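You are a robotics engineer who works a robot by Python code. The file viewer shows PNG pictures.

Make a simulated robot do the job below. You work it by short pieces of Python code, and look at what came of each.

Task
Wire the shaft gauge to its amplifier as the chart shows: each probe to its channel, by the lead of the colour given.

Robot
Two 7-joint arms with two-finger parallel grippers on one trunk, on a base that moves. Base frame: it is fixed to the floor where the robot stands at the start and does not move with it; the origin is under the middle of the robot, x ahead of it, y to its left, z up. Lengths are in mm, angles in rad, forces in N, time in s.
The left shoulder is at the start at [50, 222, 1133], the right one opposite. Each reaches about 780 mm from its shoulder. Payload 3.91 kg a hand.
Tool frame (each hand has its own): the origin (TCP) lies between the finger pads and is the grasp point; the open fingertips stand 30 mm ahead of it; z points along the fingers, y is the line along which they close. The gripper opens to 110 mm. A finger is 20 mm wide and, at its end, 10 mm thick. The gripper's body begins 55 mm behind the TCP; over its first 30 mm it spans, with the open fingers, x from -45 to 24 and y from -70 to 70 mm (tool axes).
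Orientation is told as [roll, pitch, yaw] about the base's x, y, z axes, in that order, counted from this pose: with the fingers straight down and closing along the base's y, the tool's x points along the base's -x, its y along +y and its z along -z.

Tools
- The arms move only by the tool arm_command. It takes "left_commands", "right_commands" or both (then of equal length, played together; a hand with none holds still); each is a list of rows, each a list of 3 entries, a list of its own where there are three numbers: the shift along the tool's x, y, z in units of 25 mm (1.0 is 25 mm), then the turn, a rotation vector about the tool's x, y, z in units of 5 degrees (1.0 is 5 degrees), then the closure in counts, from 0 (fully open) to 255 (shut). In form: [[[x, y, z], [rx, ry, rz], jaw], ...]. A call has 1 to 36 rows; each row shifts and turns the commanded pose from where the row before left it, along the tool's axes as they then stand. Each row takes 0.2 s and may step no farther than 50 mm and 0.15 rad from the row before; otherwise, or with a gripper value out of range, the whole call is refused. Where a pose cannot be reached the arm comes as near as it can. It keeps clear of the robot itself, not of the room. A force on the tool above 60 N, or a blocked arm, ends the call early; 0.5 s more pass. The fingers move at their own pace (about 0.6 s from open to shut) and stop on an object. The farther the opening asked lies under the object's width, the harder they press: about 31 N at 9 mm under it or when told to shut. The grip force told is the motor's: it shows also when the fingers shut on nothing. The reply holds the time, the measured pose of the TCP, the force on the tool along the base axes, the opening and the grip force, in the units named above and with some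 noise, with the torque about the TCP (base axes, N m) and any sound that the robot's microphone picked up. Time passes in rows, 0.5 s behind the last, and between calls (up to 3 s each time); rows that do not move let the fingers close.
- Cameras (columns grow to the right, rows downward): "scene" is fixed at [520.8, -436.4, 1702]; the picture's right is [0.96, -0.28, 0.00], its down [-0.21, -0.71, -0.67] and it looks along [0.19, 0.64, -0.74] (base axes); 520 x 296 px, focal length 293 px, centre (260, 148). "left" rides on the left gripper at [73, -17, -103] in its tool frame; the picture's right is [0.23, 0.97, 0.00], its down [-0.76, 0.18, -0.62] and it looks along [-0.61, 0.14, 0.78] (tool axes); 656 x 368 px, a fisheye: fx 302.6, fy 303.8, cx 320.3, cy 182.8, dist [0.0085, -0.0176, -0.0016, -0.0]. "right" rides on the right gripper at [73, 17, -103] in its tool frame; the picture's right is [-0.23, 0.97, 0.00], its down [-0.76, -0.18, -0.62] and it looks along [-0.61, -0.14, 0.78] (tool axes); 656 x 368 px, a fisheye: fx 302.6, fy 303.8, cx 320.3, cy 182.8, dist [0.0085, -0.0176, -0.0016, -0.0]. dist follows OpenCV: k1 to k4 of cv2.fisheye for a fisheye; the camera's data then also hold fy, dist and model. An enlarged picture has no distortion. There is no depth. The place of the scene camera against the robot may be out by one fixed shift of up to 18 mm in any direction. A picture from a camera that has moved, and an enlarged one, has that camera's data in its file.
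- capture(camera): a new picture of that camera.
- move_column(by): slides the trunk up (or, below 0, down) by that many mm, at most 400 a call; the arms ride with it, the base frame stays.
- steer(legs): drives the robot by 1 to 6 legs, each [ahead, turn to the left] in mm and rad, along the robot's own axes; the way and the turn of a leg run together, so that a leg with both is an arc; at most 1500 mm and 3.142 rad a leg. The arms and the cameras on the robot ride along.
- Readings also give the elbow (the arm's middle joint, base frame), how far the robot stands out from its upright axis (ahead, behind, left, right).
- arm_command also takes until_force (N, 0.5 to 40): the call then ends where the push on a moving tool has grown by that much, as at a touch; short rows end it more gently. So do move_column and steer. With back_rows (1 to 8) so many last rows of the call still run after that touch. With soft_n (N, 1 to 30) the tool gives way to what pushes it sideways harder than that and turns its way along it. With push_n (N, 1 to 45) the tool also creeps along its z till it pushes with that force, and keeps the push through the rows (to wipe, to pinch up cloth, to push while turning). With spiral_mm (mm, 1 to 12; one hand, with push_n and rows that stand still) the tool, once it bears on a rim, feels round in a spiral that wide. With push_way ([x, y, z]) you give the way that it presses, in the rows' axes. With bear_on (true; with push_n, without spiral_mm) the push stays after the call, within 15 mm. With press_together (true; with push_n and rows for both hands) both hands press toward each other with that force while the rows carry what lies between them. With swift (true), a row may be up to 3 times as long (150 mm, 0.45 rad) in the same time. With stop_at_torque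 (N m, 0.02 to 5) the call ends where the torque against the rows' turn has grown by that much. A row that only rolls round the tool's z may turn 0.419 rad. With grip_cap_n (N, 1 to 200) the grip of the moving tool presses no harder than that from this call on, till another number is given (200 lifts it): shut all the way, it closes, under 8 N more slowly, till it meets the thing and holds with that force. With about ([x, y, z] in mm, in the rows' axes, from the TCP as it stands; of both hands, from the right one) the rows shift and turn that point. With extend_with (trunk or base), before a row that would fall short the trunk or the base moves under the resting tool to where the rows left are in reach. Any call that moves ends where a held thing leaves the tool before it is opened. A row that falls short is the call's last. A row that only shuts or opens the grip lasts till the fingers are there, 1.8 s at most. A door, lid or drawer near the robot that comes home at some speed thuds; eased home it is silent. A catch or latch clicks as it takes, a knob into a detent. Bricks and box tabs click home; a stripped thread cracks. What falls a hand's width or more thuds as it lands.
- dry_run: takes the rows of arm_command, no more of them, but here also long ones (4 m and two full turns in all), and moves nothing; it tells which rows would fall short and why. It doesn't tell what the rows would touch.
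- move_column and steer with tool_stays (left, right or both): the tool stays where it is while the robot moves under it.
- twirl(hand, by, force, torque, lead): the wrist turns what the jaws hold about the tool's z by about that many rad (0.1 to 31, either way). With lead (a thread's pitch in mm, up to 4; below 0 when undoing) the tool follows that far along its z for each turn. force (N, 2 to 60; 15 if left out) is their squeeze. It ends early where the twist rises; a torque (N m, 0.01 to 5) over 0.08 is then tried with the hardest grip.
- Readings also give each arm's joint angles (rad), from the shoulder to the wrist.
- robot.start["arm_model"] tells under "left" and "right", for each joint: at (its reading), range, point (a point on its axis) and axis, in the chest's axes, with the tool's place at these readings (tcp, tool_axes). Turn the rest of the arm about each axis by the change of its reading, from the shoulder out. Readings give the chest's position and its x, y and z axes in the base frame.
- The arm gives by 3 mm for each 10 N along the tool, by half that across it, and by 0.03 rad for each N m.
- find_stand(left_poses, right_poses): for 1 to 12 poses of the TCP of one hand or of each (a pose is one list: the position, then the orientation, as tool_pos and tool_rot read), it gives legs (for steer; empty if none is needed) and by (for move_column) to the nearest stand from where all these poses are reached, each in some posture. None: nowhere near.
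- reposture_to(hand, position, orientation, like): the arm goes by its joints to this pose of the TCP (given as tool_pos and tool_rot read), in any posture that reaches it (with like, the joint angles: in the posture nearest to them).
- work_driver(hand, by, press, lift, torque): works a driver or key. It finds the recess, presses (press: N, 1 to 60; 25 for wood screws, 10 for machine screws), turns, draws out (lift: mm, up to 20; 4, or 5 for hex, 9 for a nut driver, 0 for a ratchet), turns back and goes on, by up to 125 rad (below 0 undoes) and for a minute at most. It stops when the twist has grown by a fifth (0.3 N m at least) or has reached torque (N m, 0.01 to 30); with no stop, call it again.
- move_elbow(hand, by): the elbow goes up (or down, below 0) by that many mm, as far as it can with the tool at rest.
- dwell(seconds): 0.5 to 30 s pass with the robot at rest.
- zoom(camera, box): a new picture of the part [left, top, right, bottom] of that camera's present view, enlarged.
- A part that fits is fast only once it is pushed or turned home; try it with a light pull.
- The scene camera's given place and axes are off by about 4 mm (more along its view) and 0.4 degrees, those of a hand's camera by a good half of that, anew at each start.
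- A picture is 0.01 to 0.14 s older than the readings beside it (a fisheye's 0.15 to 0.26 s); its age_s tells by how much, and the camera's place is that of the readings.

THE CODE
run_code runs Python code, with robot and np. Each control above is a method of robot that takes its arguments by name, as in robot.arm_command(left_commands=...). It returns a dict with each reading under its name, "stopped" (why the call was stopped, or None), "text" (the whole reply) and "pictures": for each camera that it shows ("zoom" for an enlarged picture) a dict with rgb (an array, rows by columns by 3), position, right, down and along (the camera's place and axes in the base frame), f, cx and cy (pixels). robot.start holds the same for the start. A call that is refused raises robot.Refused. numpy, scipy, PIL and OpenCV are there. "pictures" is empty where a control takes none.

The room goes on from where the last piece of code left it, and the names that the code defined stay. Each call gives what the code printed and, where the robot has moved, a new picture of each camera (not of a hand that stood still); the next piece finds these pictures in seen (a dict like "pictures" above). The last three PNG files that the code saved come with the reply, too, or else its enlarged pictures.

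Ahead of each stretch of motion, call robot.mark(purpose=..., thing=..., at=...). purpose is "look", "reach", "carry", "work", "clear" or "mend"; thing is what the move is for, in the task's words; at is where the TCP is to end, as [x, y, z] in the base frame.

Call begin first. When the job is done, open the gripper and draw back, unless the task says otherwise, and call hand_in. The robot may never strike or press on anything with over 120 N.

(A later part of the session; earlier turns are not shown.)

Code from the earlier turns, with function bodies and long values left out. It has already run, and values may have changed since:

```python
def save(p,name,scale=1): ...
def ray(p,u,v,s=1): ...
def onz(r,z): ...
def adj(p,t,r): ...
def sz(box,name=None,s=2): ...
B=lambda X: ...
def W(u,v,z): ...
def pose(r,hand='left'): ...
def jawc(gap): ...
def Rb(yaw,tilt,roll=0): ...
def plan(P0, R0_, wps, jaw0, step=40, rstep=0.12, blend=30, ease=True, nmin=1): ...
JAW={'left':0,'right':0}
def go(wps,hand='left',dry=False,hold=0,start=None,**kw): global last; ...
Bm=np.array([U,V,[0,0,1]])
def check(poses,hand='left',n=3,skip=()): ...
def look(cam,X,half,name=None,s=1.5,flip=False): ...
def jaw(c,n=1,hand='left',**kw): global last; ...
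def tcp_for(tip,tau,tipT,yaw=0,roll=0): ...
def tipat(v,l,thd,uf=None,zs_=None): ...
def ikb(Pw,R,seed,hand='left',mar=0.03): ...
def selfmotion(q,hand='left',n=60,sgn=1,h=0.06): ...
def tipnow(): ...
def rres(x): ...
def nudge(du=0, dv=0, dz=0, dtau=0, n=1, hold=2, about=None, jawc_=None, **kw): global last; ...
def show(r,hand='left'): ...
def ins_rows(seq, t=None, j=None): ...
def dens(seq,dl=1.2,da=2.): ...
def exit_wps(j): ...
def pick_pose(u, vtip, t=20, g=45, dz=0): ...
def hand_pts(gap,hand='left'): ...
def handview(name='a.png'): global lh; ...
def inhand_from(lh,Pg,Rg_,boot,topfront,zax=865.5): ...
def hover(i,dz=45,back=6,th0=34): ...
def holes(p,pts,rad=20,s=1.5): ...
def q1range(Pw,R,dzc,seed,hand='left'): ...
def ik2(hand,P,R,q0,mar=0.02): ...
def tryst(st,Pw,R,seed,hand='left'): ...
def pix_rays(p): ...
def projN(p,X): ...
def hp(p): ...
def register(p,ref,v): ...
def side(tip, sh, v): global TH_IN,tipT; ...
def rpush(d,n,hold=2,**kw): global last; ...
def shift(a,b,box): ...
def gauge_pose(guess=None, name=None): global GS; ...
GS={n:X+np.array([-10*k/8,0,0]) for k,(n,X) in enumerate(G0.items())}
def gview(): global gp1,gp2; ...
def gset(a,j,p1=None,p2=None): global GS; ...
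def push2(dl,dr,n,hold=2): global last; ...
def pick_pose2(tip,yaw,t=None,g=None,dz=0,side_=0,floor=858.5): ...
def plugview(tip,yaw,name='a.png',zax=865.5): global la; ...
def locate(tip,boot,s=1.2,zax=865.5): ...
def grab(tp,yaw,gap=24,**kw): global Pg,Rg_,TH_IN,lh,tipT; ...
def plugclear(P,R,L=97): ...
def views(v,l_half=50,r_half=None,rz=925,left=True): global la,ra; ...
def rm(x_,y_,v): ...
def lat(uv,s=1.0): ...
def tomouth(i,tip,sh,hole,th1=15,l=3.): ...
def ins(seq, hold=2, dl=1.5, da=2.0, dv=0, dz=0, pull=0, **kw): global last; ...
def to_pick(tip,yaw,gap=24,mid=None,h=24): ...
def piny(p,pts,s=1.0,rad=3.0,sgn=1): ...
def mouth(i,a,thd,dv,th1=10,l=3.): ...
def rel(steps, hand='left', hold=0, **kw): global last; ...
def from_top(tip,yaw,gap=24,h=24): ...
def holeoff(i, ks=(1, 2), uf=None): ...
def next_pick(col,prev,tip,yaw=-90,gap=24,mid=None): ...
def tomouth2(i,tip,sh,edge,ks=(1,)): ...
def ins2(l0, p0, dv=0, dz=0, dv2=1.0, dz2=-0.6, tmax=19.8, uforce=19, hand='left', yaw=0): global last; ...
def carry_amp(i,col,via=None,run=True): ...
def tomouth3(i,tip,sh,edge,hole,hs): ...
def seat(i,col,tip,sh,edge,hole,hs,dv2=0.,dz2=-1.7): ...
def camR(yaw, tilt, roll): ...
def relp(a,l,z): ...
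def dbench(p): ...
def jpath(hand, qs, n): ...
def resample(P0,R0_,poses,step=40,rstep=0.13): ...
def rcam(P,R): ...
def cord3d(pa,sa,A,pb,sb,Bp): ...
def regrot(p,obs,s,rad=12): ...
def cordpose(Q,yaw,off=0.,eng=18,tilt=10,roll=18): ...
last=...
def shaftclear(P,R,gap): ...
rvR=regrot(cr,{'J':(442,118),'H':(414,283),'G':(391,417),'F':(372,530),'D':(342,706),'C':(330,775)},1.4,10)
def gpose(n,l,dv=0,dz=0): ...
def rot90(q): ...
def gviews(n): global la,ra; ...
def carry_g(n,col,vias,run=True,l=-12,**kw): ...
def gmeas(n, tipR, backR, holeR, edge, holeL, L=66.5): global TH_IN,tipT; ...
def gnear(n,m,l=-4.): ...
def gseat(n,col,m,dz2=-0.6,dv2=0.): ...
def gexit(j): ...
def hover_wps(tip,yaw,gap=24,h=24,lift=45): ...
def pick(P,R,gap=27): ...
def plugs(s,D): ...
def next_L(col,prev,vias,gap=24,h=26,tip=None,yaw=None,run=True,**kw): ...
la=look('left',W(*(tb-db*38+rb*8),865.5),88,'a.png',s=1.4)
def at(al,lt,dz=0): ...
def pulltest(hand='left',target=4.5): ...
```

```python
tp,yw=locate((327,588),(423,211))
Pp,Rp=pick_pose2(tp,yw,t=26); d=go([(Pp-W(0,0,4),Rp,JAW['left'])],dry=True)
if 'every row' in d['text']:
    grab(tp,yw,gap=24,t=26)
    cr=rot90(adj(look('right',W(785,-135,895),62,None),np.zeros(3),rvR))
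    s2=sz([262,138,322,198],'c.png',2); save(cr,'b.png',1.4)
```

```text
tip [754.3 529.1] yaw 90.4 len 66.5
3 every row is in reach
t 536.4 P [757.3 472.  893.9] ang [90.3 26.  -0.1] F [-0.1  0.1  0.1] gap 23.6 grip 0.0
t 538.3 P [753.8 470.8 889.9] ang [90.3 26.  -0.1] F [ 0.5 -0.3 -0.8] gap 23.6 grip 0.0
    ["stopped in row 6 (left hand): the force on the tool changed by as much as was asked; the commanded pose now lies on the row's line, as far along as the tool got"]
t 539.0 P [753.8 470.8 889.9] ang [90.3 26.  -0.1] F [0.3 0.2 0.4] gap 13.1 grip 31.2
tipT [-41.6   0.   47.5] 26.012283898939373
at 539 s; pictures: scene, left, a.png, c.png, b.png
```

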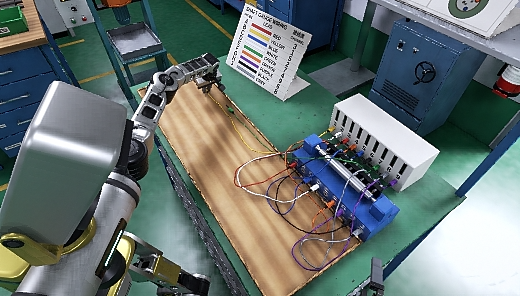

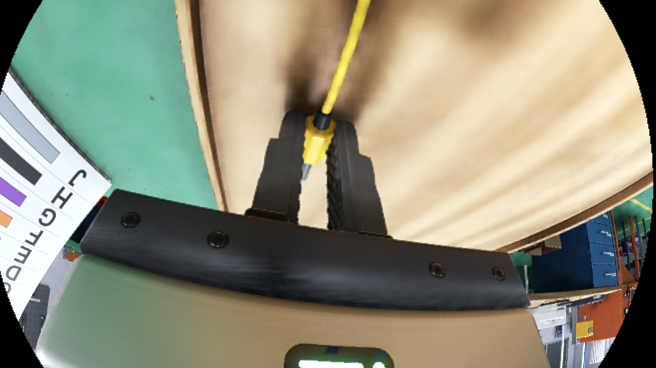

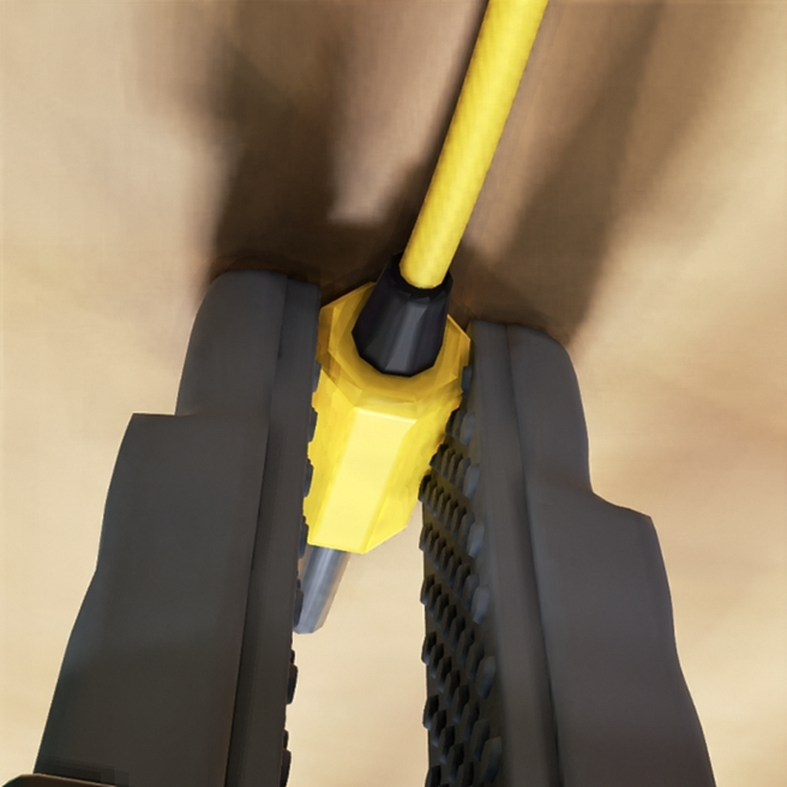

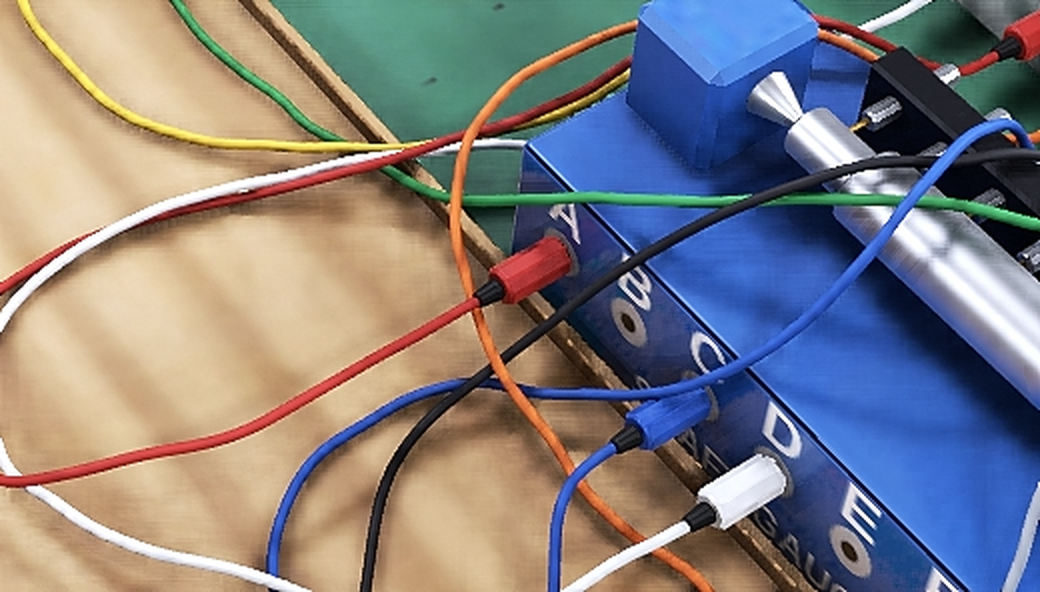

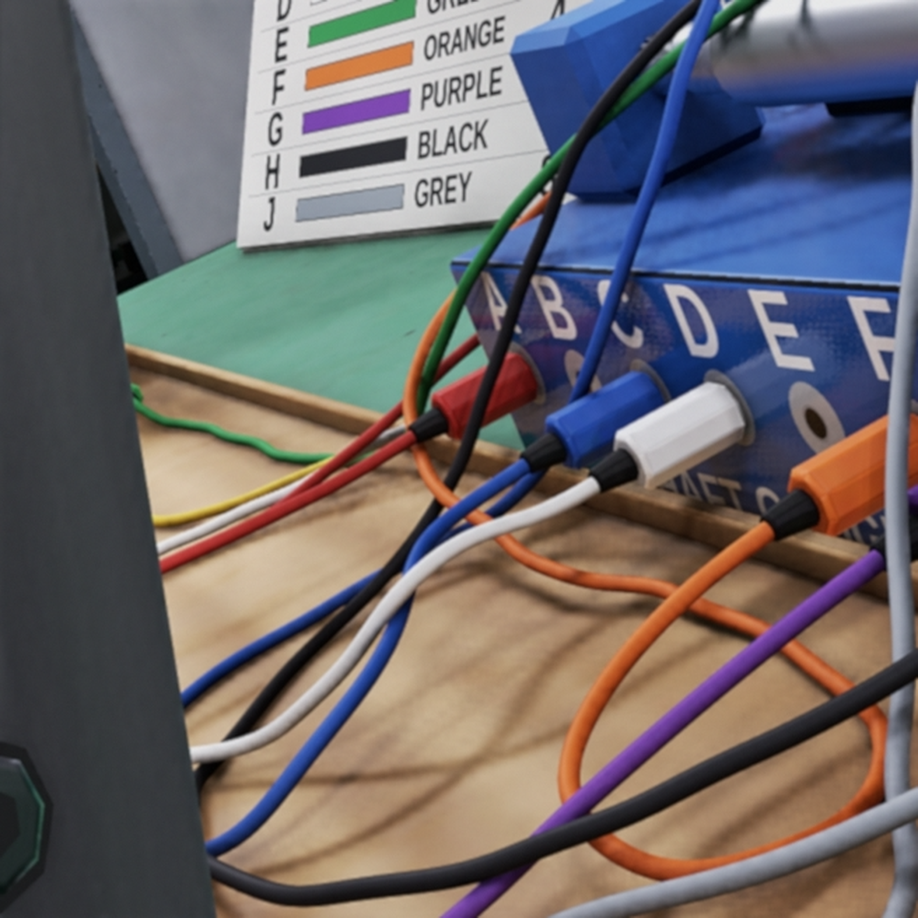

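```python
n='B'; hb=B(gpose(n,-14)[0]); print(hb)
carry_g(n,'yellow',[((700,320,965),86),((655,70,972),48),((695,GS[n][1]+28,962),8),((hb[0]-4,hb[1]-3,947),0.4)],l=-14,step=42,blend=24)
```

```text
[ 745.3 -144.   915.4]
clear [(24.6, 18, ('finger', 'tray')), (31.1, 18, ('finger', 'table')), (47.5, 18, ('finger', 'rimB'))]
23 every row is in reach
t 543.8 P [ 747.9 -142.8  917.8] ang [ 0.7 26.1 -0.3] F [ 0.3 -0.2 -1. ] gap 13.1 grip 30.7
[1.171, 1.22, -1.241, 1.955, 0.979, -1.506, 1.436] tip [ 806.1 -142.3  893.5]
expect right: hole [604. 391.] tip [542. 407.] | left hole [333. 313.]
at 544 s; pictures: scene, left, a.png, b.png
```

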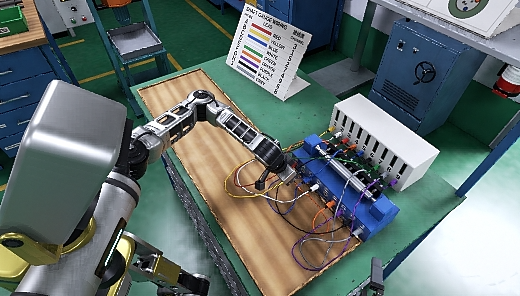

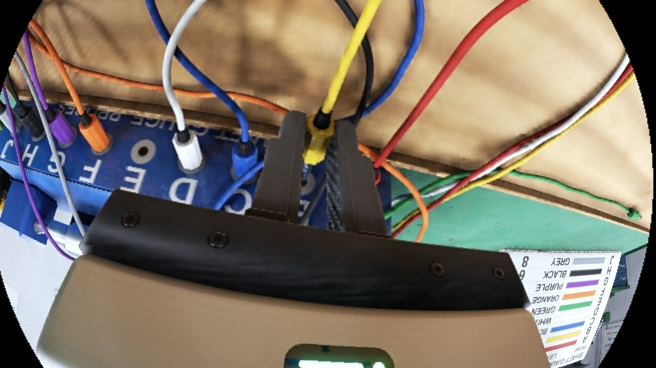

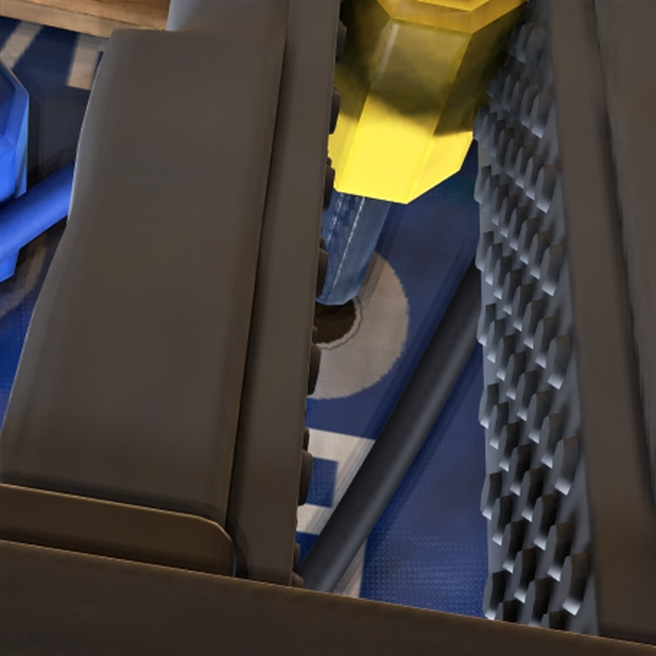

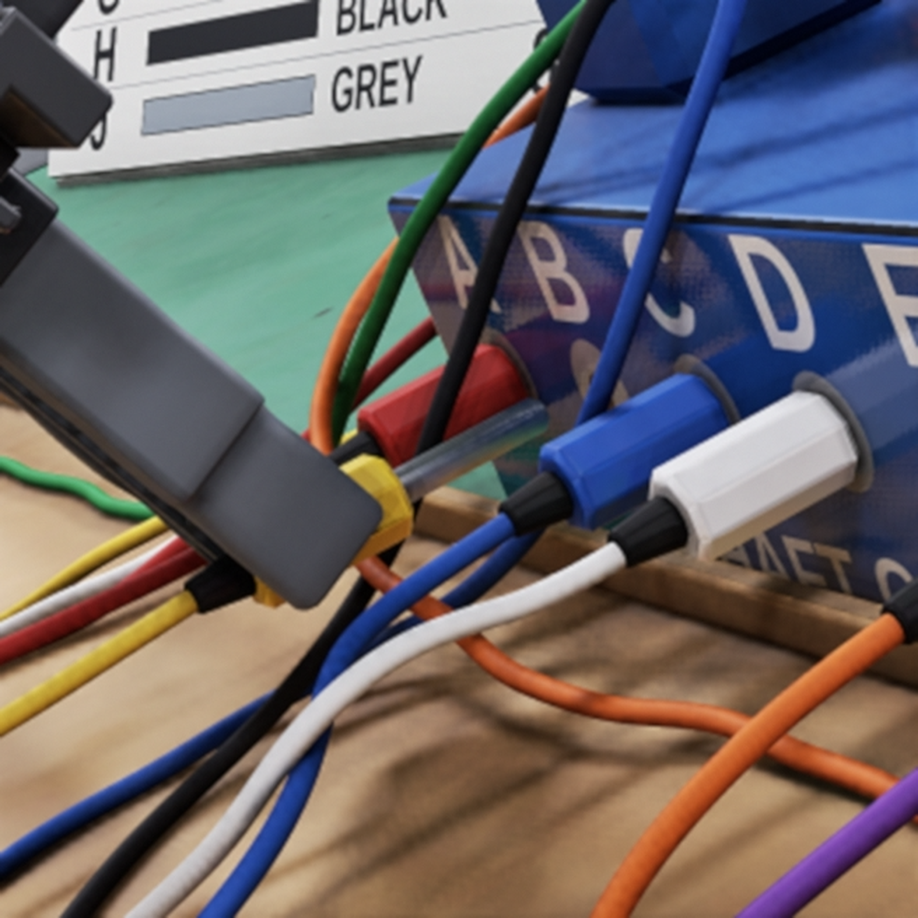

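```python
m=gmeas('B',(543,414),(194,596),(602,392),[(390,208),(375,252),(361,290)],(323,313))
if abs(m[2])<4 and abs(m[3])<5: gnear('B',m)
```

```text
hole L [ 817.9 -144.6  891. ] R [ 817.5 -140.4  890.1] len 66.6 | l0 -11.5 pitch 1.9 dv 0.9 dz -1.6 tipT [-41.6   0.   48.1] t 28.1
t 545.0 P [ 754.5 -142.3  912.6] ang [ 0.8 27.7 -0.3] F [0.4 0.1 0.4] gap 13.1 grip 31.0
   tip [ 813.7 -141.7  889.4] T [0.02, 0.02, -0.03]
expect right: hole [604. 390.] tip [588. 407.] | left hole [334. 314.]
at 545 s; pictures: scene, left, a.png, b.png
```

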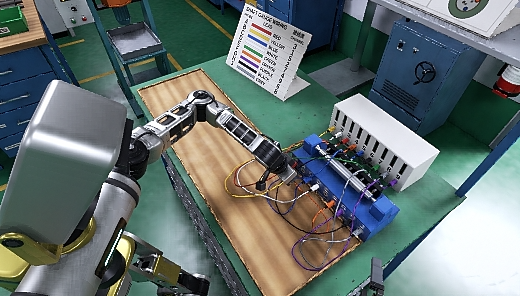

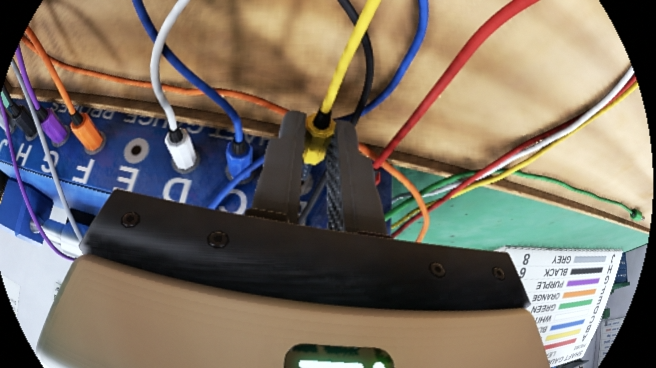

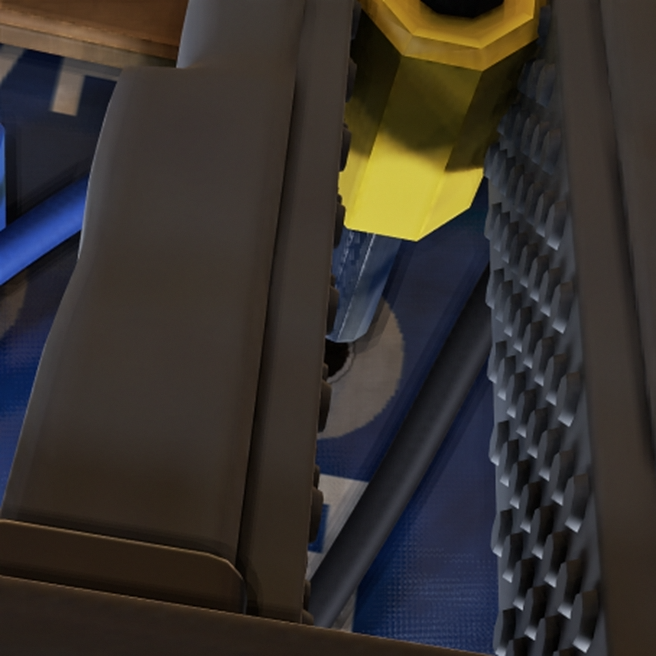

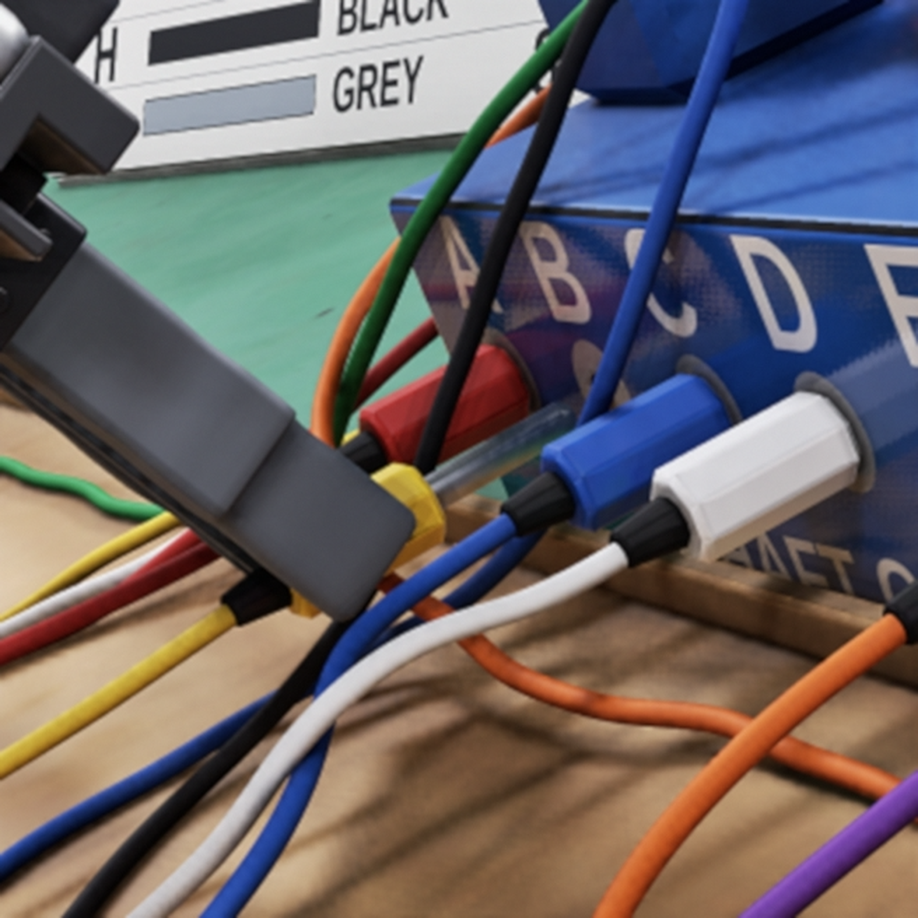

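```python
m=gmeas('B',(575,415),(228,608),(603,392),[(404,243),(388,288),(372,330)],(317,353))
```

```text
hole L [ 827.7 -143.7  891. ] R [ 817.5 -140.8  890.1] len 67.8 | l0 -5.6 pitch 0.6 dv -1.5 dz 1.6 tipT [-49.    0.   51.9] t 28.3
at 545 s; pictures: none, as the robot has not moved
```

```python
tipT=np.array([-42.,0,49.])
ok=gseat('B','yellow',(m[0],0.0,m[2],m[3]-0.2),dz2=0.2); print(ok)
```

```text
t 551.0 P [ 790.5 -143.   915.9] ang [ 0.4 27.1 -0.3] F [-4.2  1.3  1.7] gap 13.1 grip 31.0
    ['heard: snap', "stopped in row 27 (left hand): the force on the tool changed by as much as was asked; the commanded pose now lies on the row's line, as far along as the tool got"]
   T [0.01, 0.25, 0.08] 27
t 551.9 P [ 789.9 -143.   915.5] ang [ 0.6 28.1 -0.3] F [ 6.8 -0.  -1.8] gap 13.1 grip 30.8
   T [-0.05, 0.18, 0.0]
expect right: hole [605. 391.] tip [762. 293.] | left hole [331. 318.]
True
at 552 s; pictures: scene, left, a.png, b.png
```

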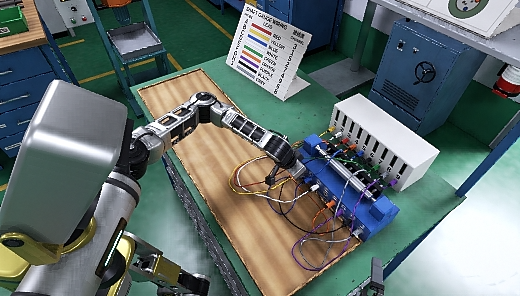

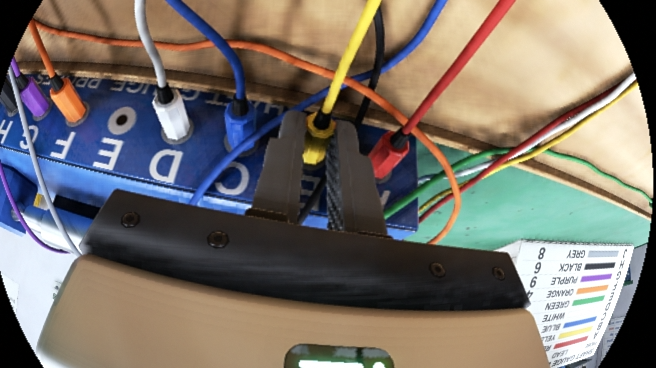

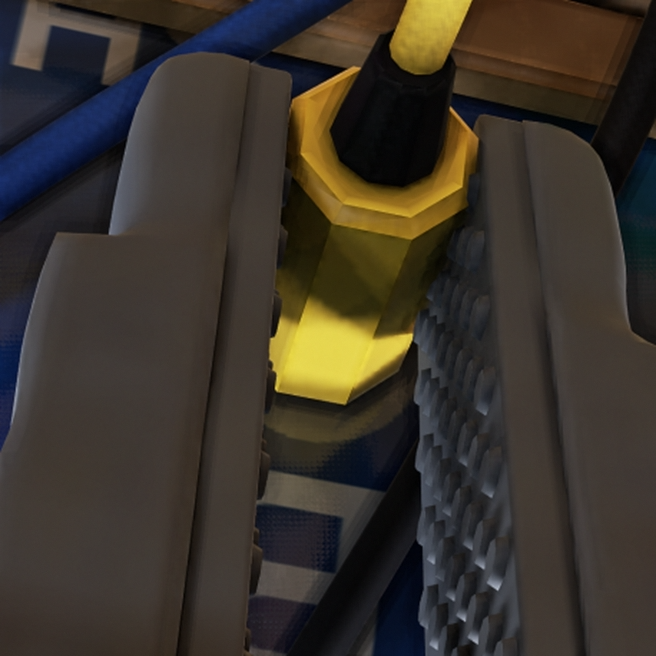

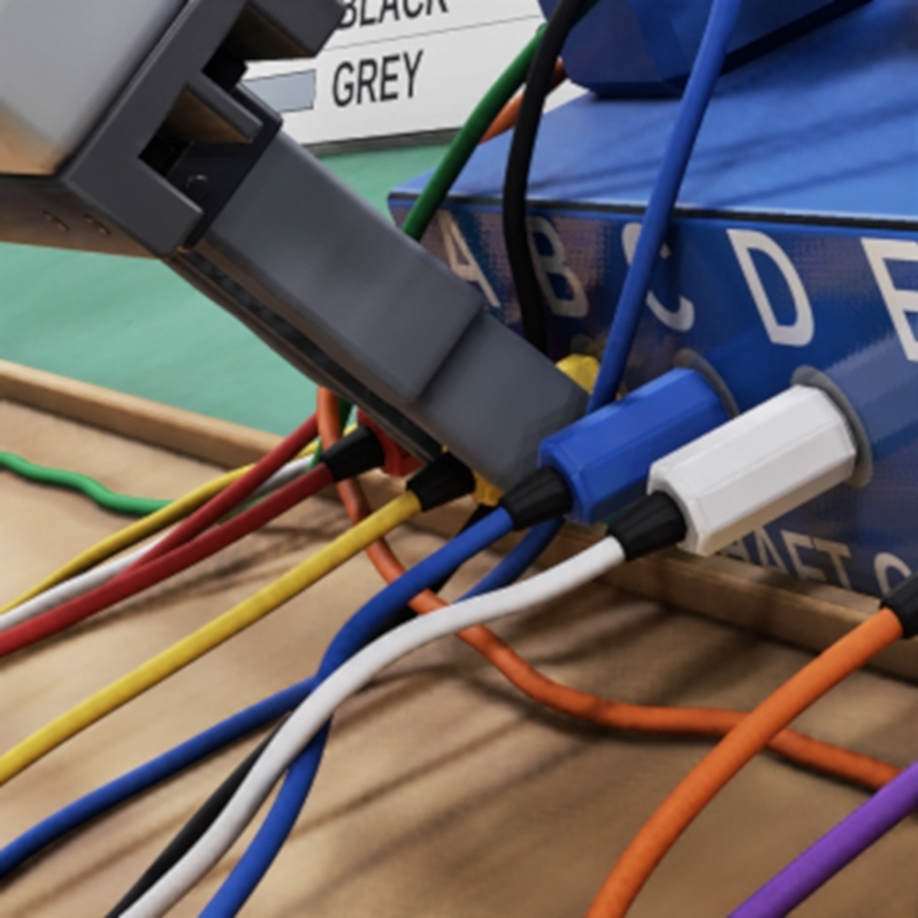

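```python
next_L('green','yellow lead in probe socket B',[((725,-30,1010),36),((760,150,985),74)],gap=22)
```

```text
clear [(18.4, 17, ('finger', 'rimB')), (25.2, 17, ('finger', 'tray')), (25.8, 0, ('finger', 'gauge'))]
19 every row is in reach
t 552.9 P [ 788.6 -142.2  915.2] ang [ 0.6 28.  -0.2] F [-0.4  0.8  0. ] gap 24.1 grip 0.0
t 557.2 P [778.8 286.  915.7] ang [90.9 20.2 -0.3] F [-1.1  0.5  0. ] gap 22.6 grip 0.1
[1.138, 1.787, -1.41, 1.281, 1.386, -1.421, 1.833]
expect tip [336.8 611.8] boot [463.5 195.2]
at 557 s; pictures: scene, left, a.png
```

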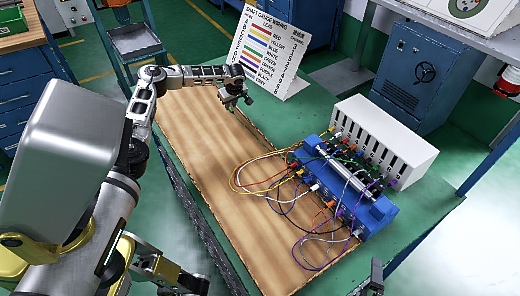

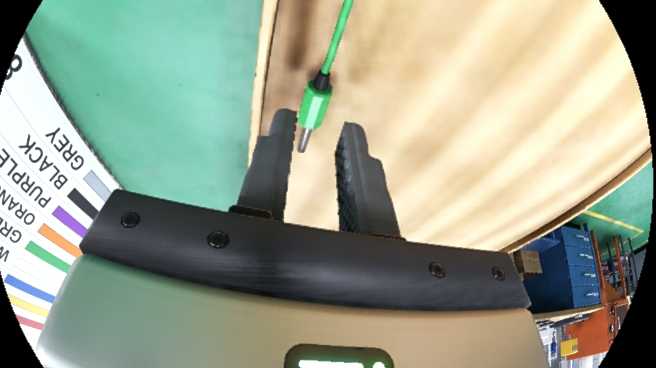

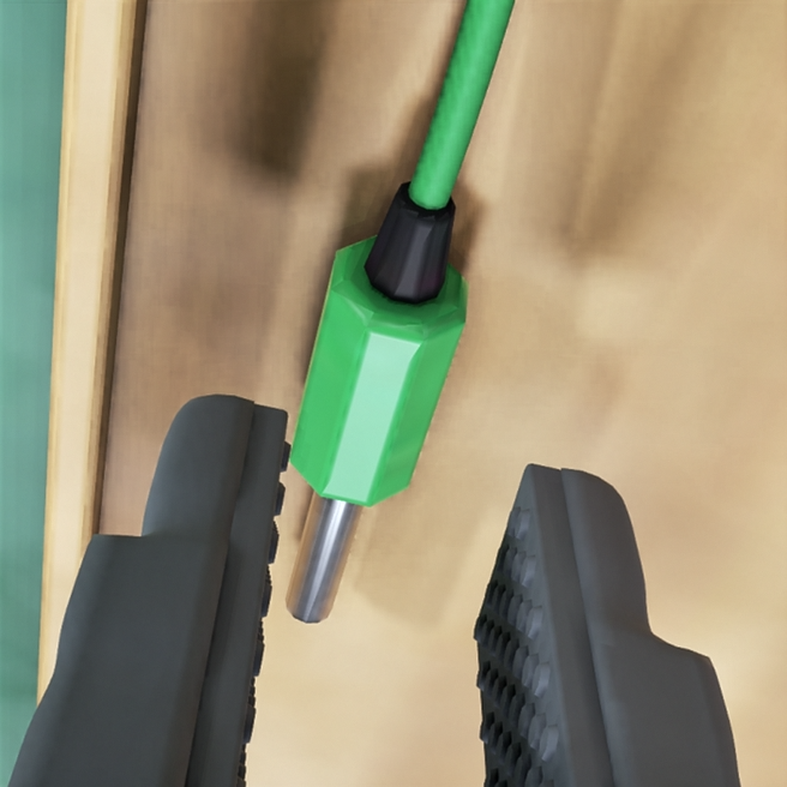

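```python
tp,yw=locate((308,609),(431,197))
rim=B(onz(ray(la,113,380,1.2),858.5)); print('rim foot',rim)
if rim[0]-tp[0]>23.5:
    grab(tp,yw,gap=22)
    s2=sz([205,95,365,235],'c.png',2)
```

```text
tip [782.1 341.8] yaw 89.9 len 66.6
rim foot [811.2 315.3 858.5]
t 558.1 P [780.5 286.8 894. ] ang [89.7 19.9  0.1] F [0.2 0.2 0.4] gap 22.6 grip 0.0
t 560.0 P [780.8 284.3 889.4] ang [89.7 19.7 -0.1] F [-0.1 -0.9 -0.1] gap 22.6 grip 0.0
    ["stopped in row 6 (left hand): the force on the tool changed by as much as was asked; the commanded pose now lies on the row's line, as far along as the tool got"]
t 560.8 P [780.7 284.5 889.4] ang [89.7 19.7 -0.1] F [0.6 0.8 0.3] gap 12.9 grip 30.6
tipT [-45.9   0.   41.8] 19.709748152500325
at 561 s; pictures: scene, left, a.png, c.png
```

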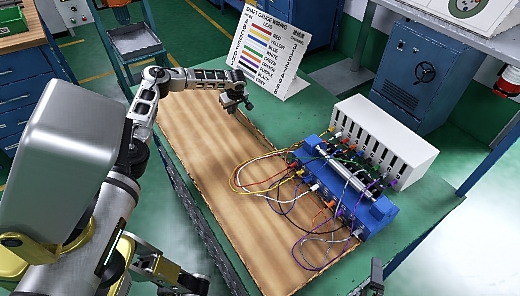

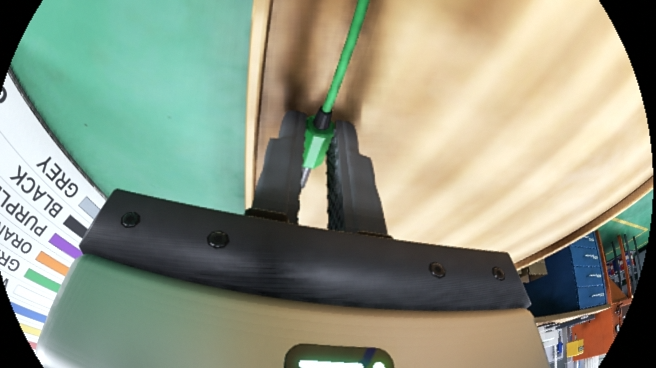

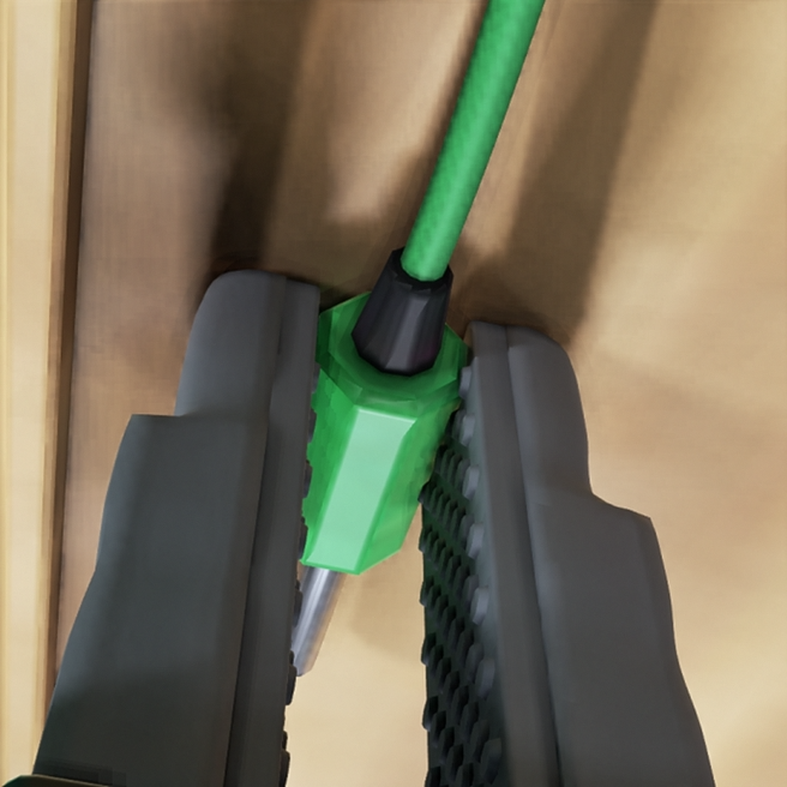

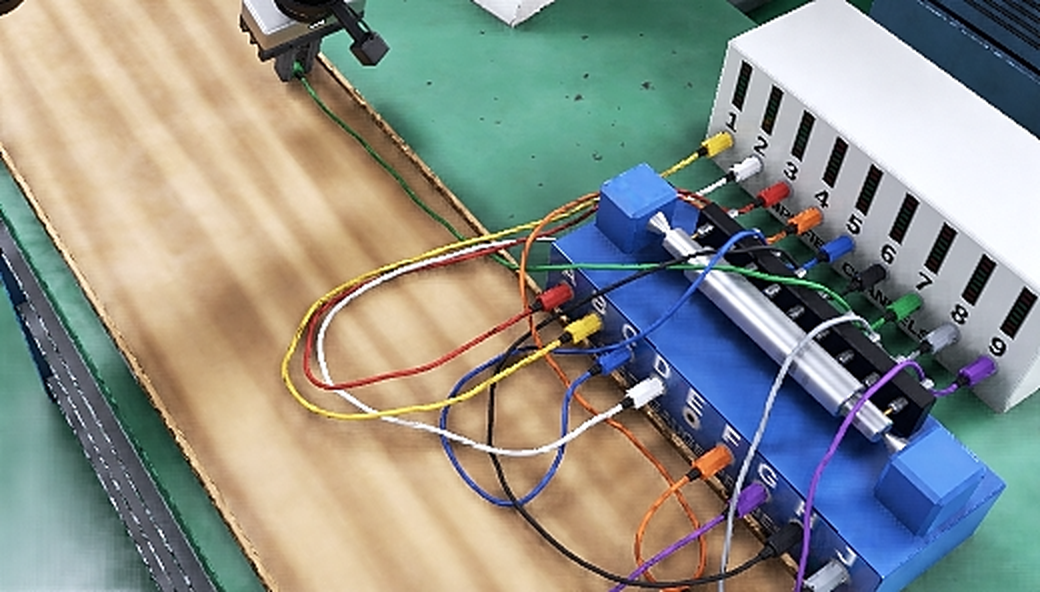

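```python
n='E'; hb=B(gpose(n,-11)[0]); print(hb)
carry_g(n,'green',[((735,190,960),82),((680,10,968),45),((712,GS[n][1]+40,958),8),((hb[0]-3,hb[1],945),0.4)],l=-11,step=38,blend=24)
```

```text
[ 750.  -257.9  914.9]
clear [(23.8, 16, ('finger', 'tray')), (30.3, 16, ('finger', 'table')), (44.3, 16, ('finger', 'rimB'))]
21 every row is in reach
t 565.1 P [ 752.4 -255.8  911.8] ang [ 0.4 19.7  0.4] F [ 0.1 -0.6 -0.1] gap 12.9 grip 30.7
[1.267, 0.822, -1.269, 1.59, 1.025, -1.606, 1.419] tip [ 809.7 -255.1  887.9]
expect right: hole [624. 369.] tip [577. 415.] | left hole [335. 309.]
at 565 s; pictures: scene, left, a.png, b.png
```

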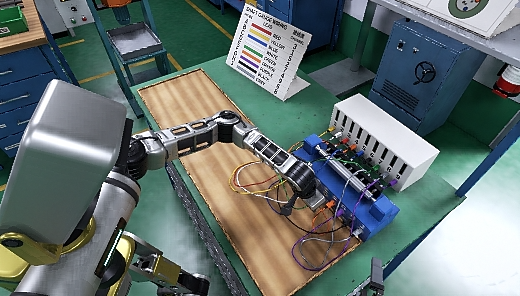

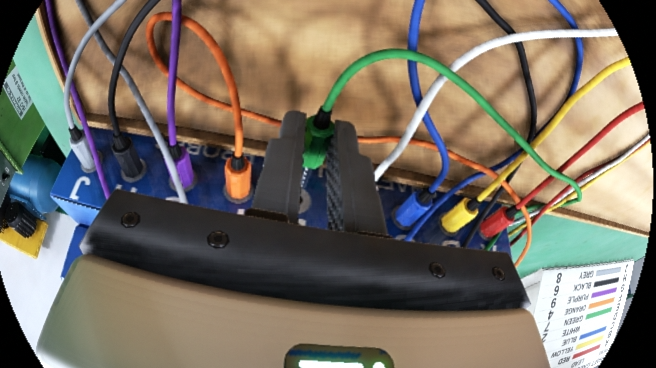

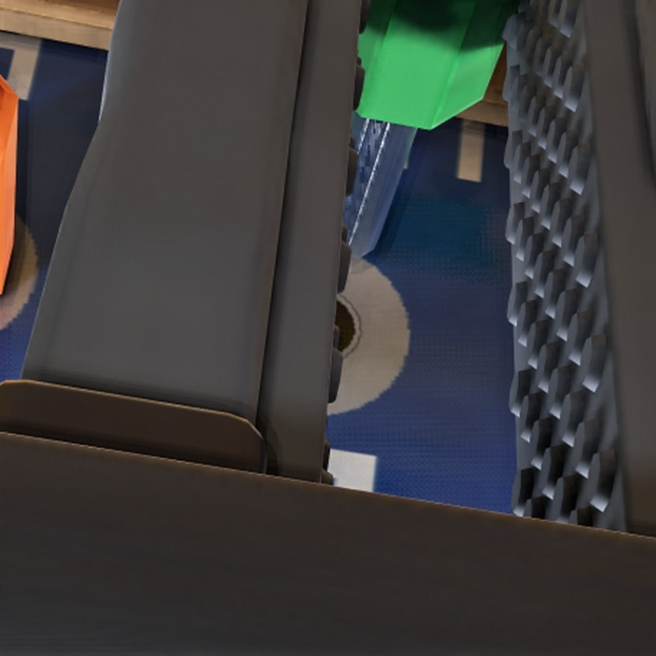

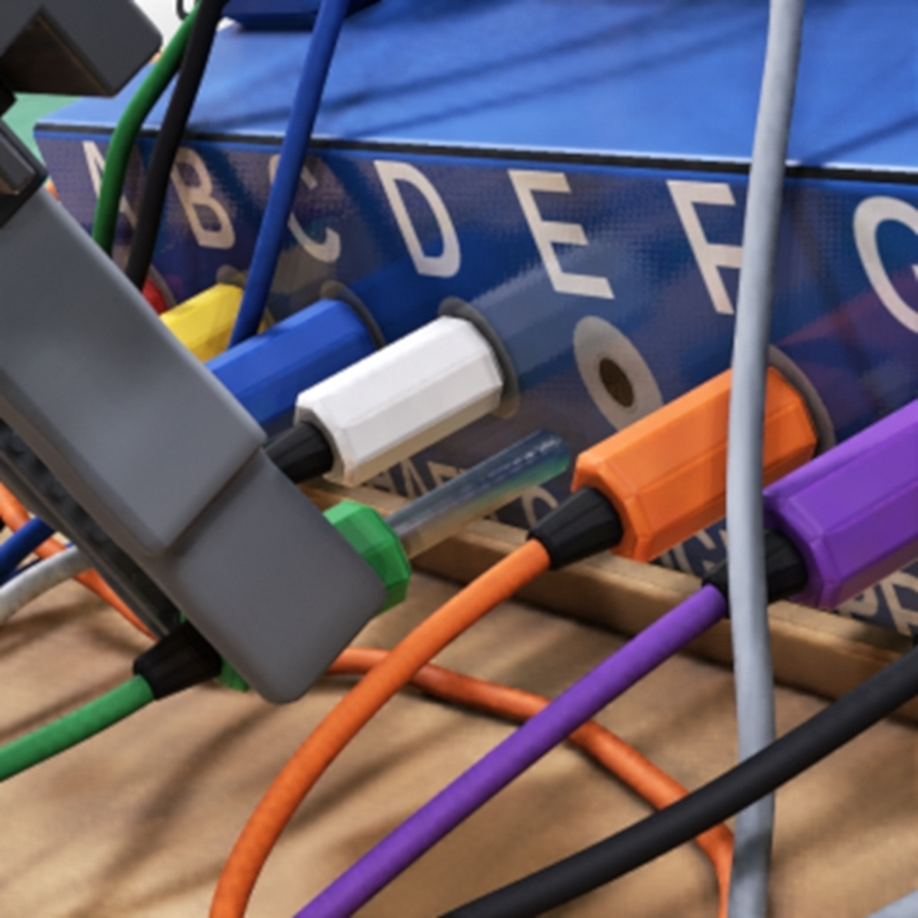

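```python
m=gmeas('E',(560,449),(143,680),(616,382),[(417,131),(399,186),(379,241)],(323,327))
if abs(m[2])<5 and abs(m[3])<7: gnear('E',m)
```

```text
hole L [ 822.5 -258.1  891. ] R [ 818.3 -252.3  888. ] len 67.0 | l0 -11.5 pitch 2.0 dv -0.1 dz 4.5 tipT [-46.6   0.   43.2] t 21.7
t 566.3 P [ 759.4 -256.3  913.5] ang [ 0.5 21.6  0. ] F [0.  0.1 0.4] gap 12.9 grip 31.3
   tip [ 818.7 -255.8  890.5] T [0.03, -0.02, 0.0]
expect right: hole [623. 368.] tip [624. 367.] | left hole [334. 312.]
at 566 s; pictures: scene, left, a.png, b.png
```

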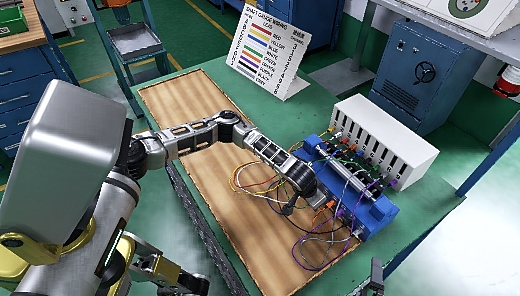

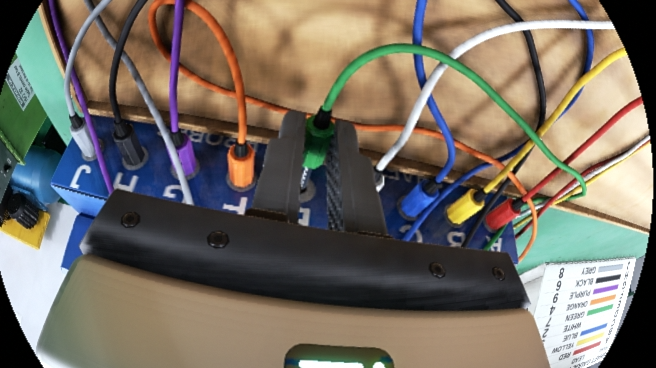

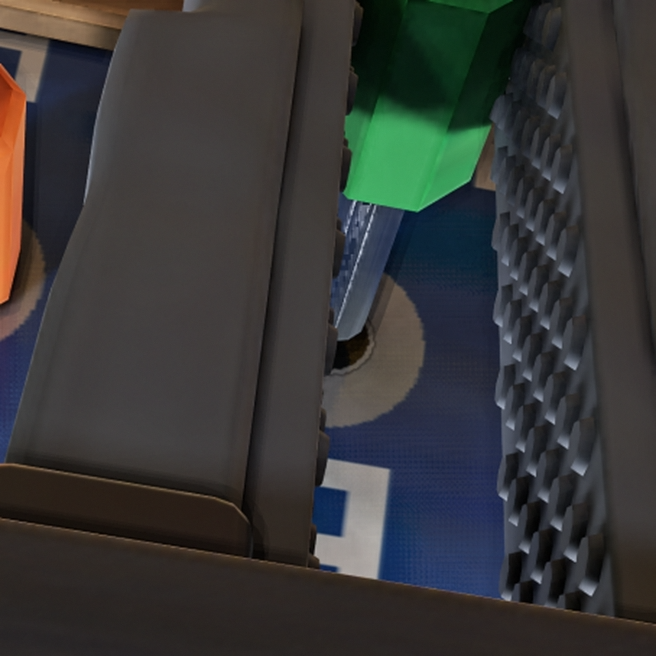

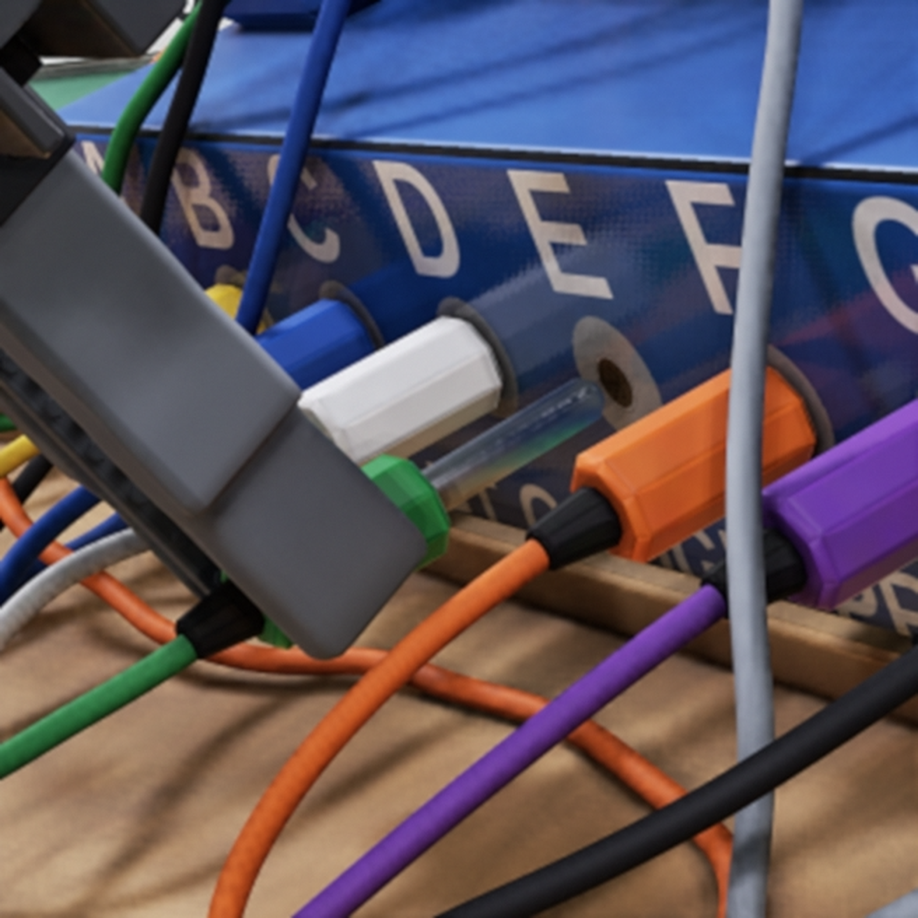

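```python
m=gmeas('E',(596,396),(185,641),(616,382),[(403,213),(385,268),(366,324)],(338,340))
if abs(m[2])<2.5 and abs(m[3])<2.5:
    ok=gseat('E','green',(m[0],max(m[1]-0.6,-0.5),m[2],m[3]),dz2=0.2); print(ok)
```

```text
hole L [ 823.7 -256.2  891. ] R [ 818.3 -252.5  888. ] len 67.4 | l0 -4.1 pitch 0.1 dv 1.1 dz -0.2 tipT [-47.7   0.   42.9] t 21.7
t 572.1 P [ 792.6 -256.7  916.3] ang [ 0.4 20.5  0.2] F [-5.5  1.1  1.5] gap 12.9 grip 31.2
    ['heard: snap', "stopped in row 26 (left hand): the force on the tool changed by as much as was asked; the commanded pose now lies on the row's line, as far along as the tool got"]
   T [-0.01, 0.3, 0.03] 26
t 573.0 P [ 792.9 -255.4  915.7] ang [ 0.5 21.7 -0.1] F [ 5.  -0.5  1.5] gap 12.9 grip 31.0
   T [-0.05, 0.2, -0.04]
expect right: hole [623. 369.] tip [809. 231.] | left hole [330. 319.]
True
at 573 s; pictures: scene, left, a.png, b.png
```

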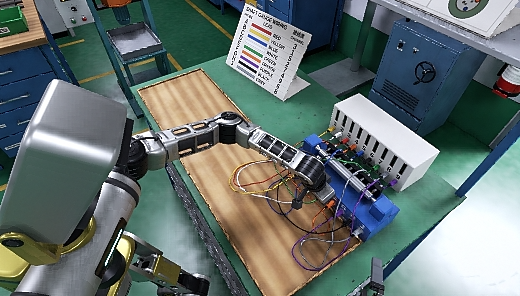

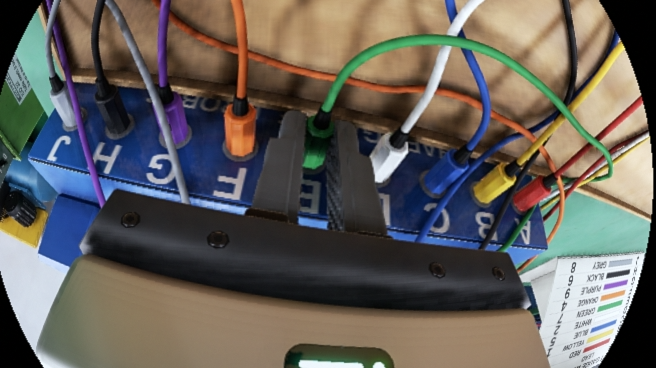

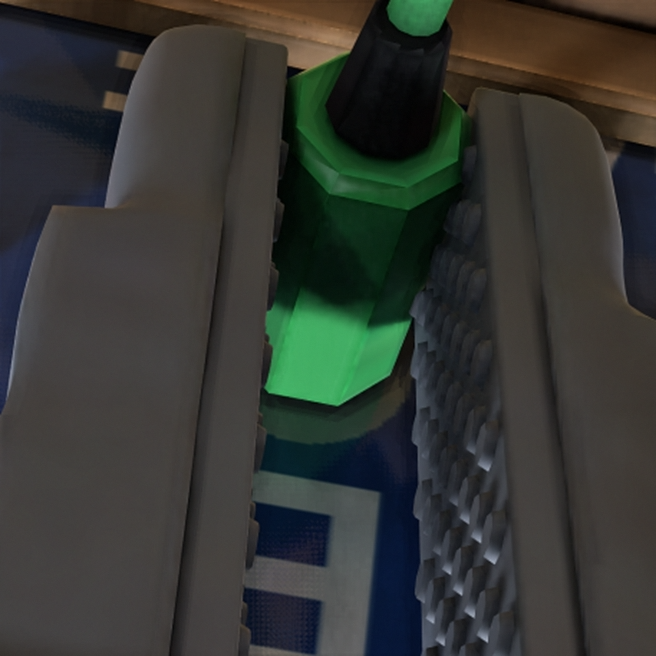

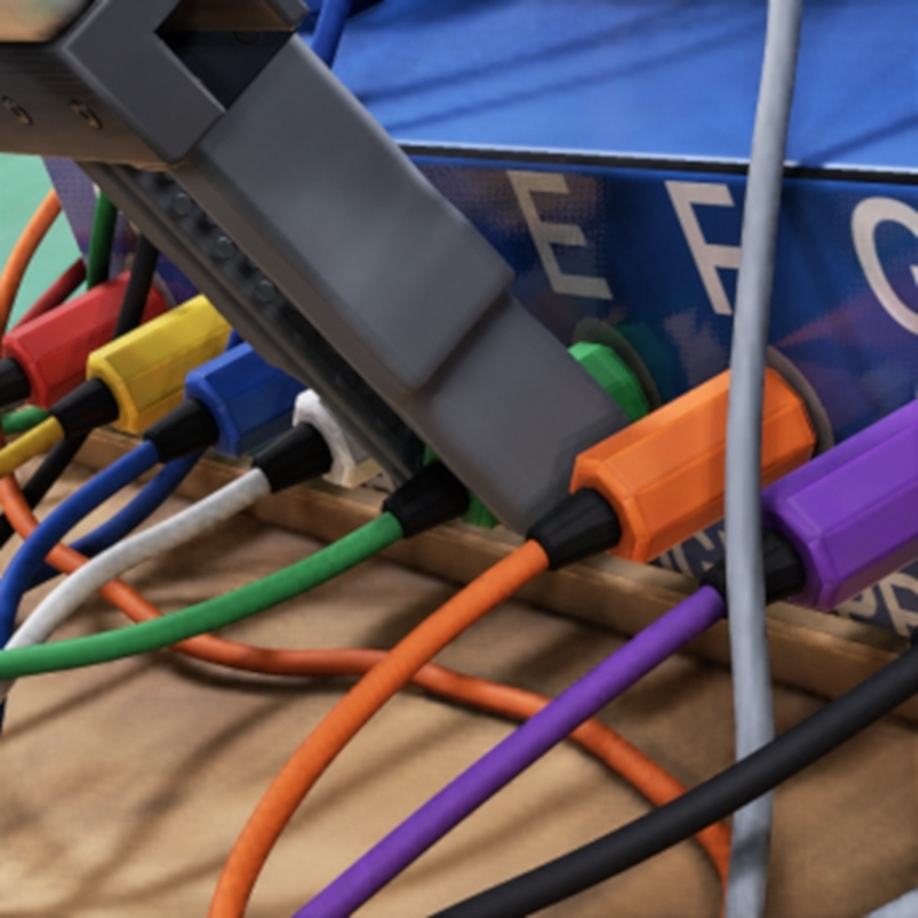

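```python
j=jawc(24)
mk=lambda: gexit(j)+[(W(640,-130,1070),Rb(15,20),0)]
J0=JAW['left']; JAW['left']=j; check(plan(*pose(last),mk(),j,step=40)[1:]); d=go(mk(),dry=True,step=40); JAW['left']=J0
if 'every row' in d['text']:
    robot.mark(purpose='clear',thing='green lead in probe socket E',at=list(mk()[-1][0])); jaw(j,1)
    go(mk(),hold=2,step=40)
    s_a=sz([305,118,415,200],'a.png',2); s_g=sz([275,150,375,250],'c.png',2)
    cr=rot90(adj(look('right',W(800,-290,895),110,None),np.zeros(3),rvR)); save(cr,'b.png',1.5)
```

```text
clear [(26.2, 0, ('finger', 'gauge')), (71.3, 0, ('finger', 'rimB')), (72.9, 0, ('finger', 'shaft'))]
9 every row is in reach
t 574.0 P [ 793.  -255.3  915.8] ang [ 0.5 21.3  0.1] F [-0.3 -0.1 -0.1] gap 24.0 grip 0.2
t 576.3 P [ 636.2 -132.2 1068.1] ang [15.2 20.9  0.1] F [0.3 0.4 0.3] gap 109.5 grip 0.0
at 576 s; pictures: scene, left, a.png, c.png, b.png
```

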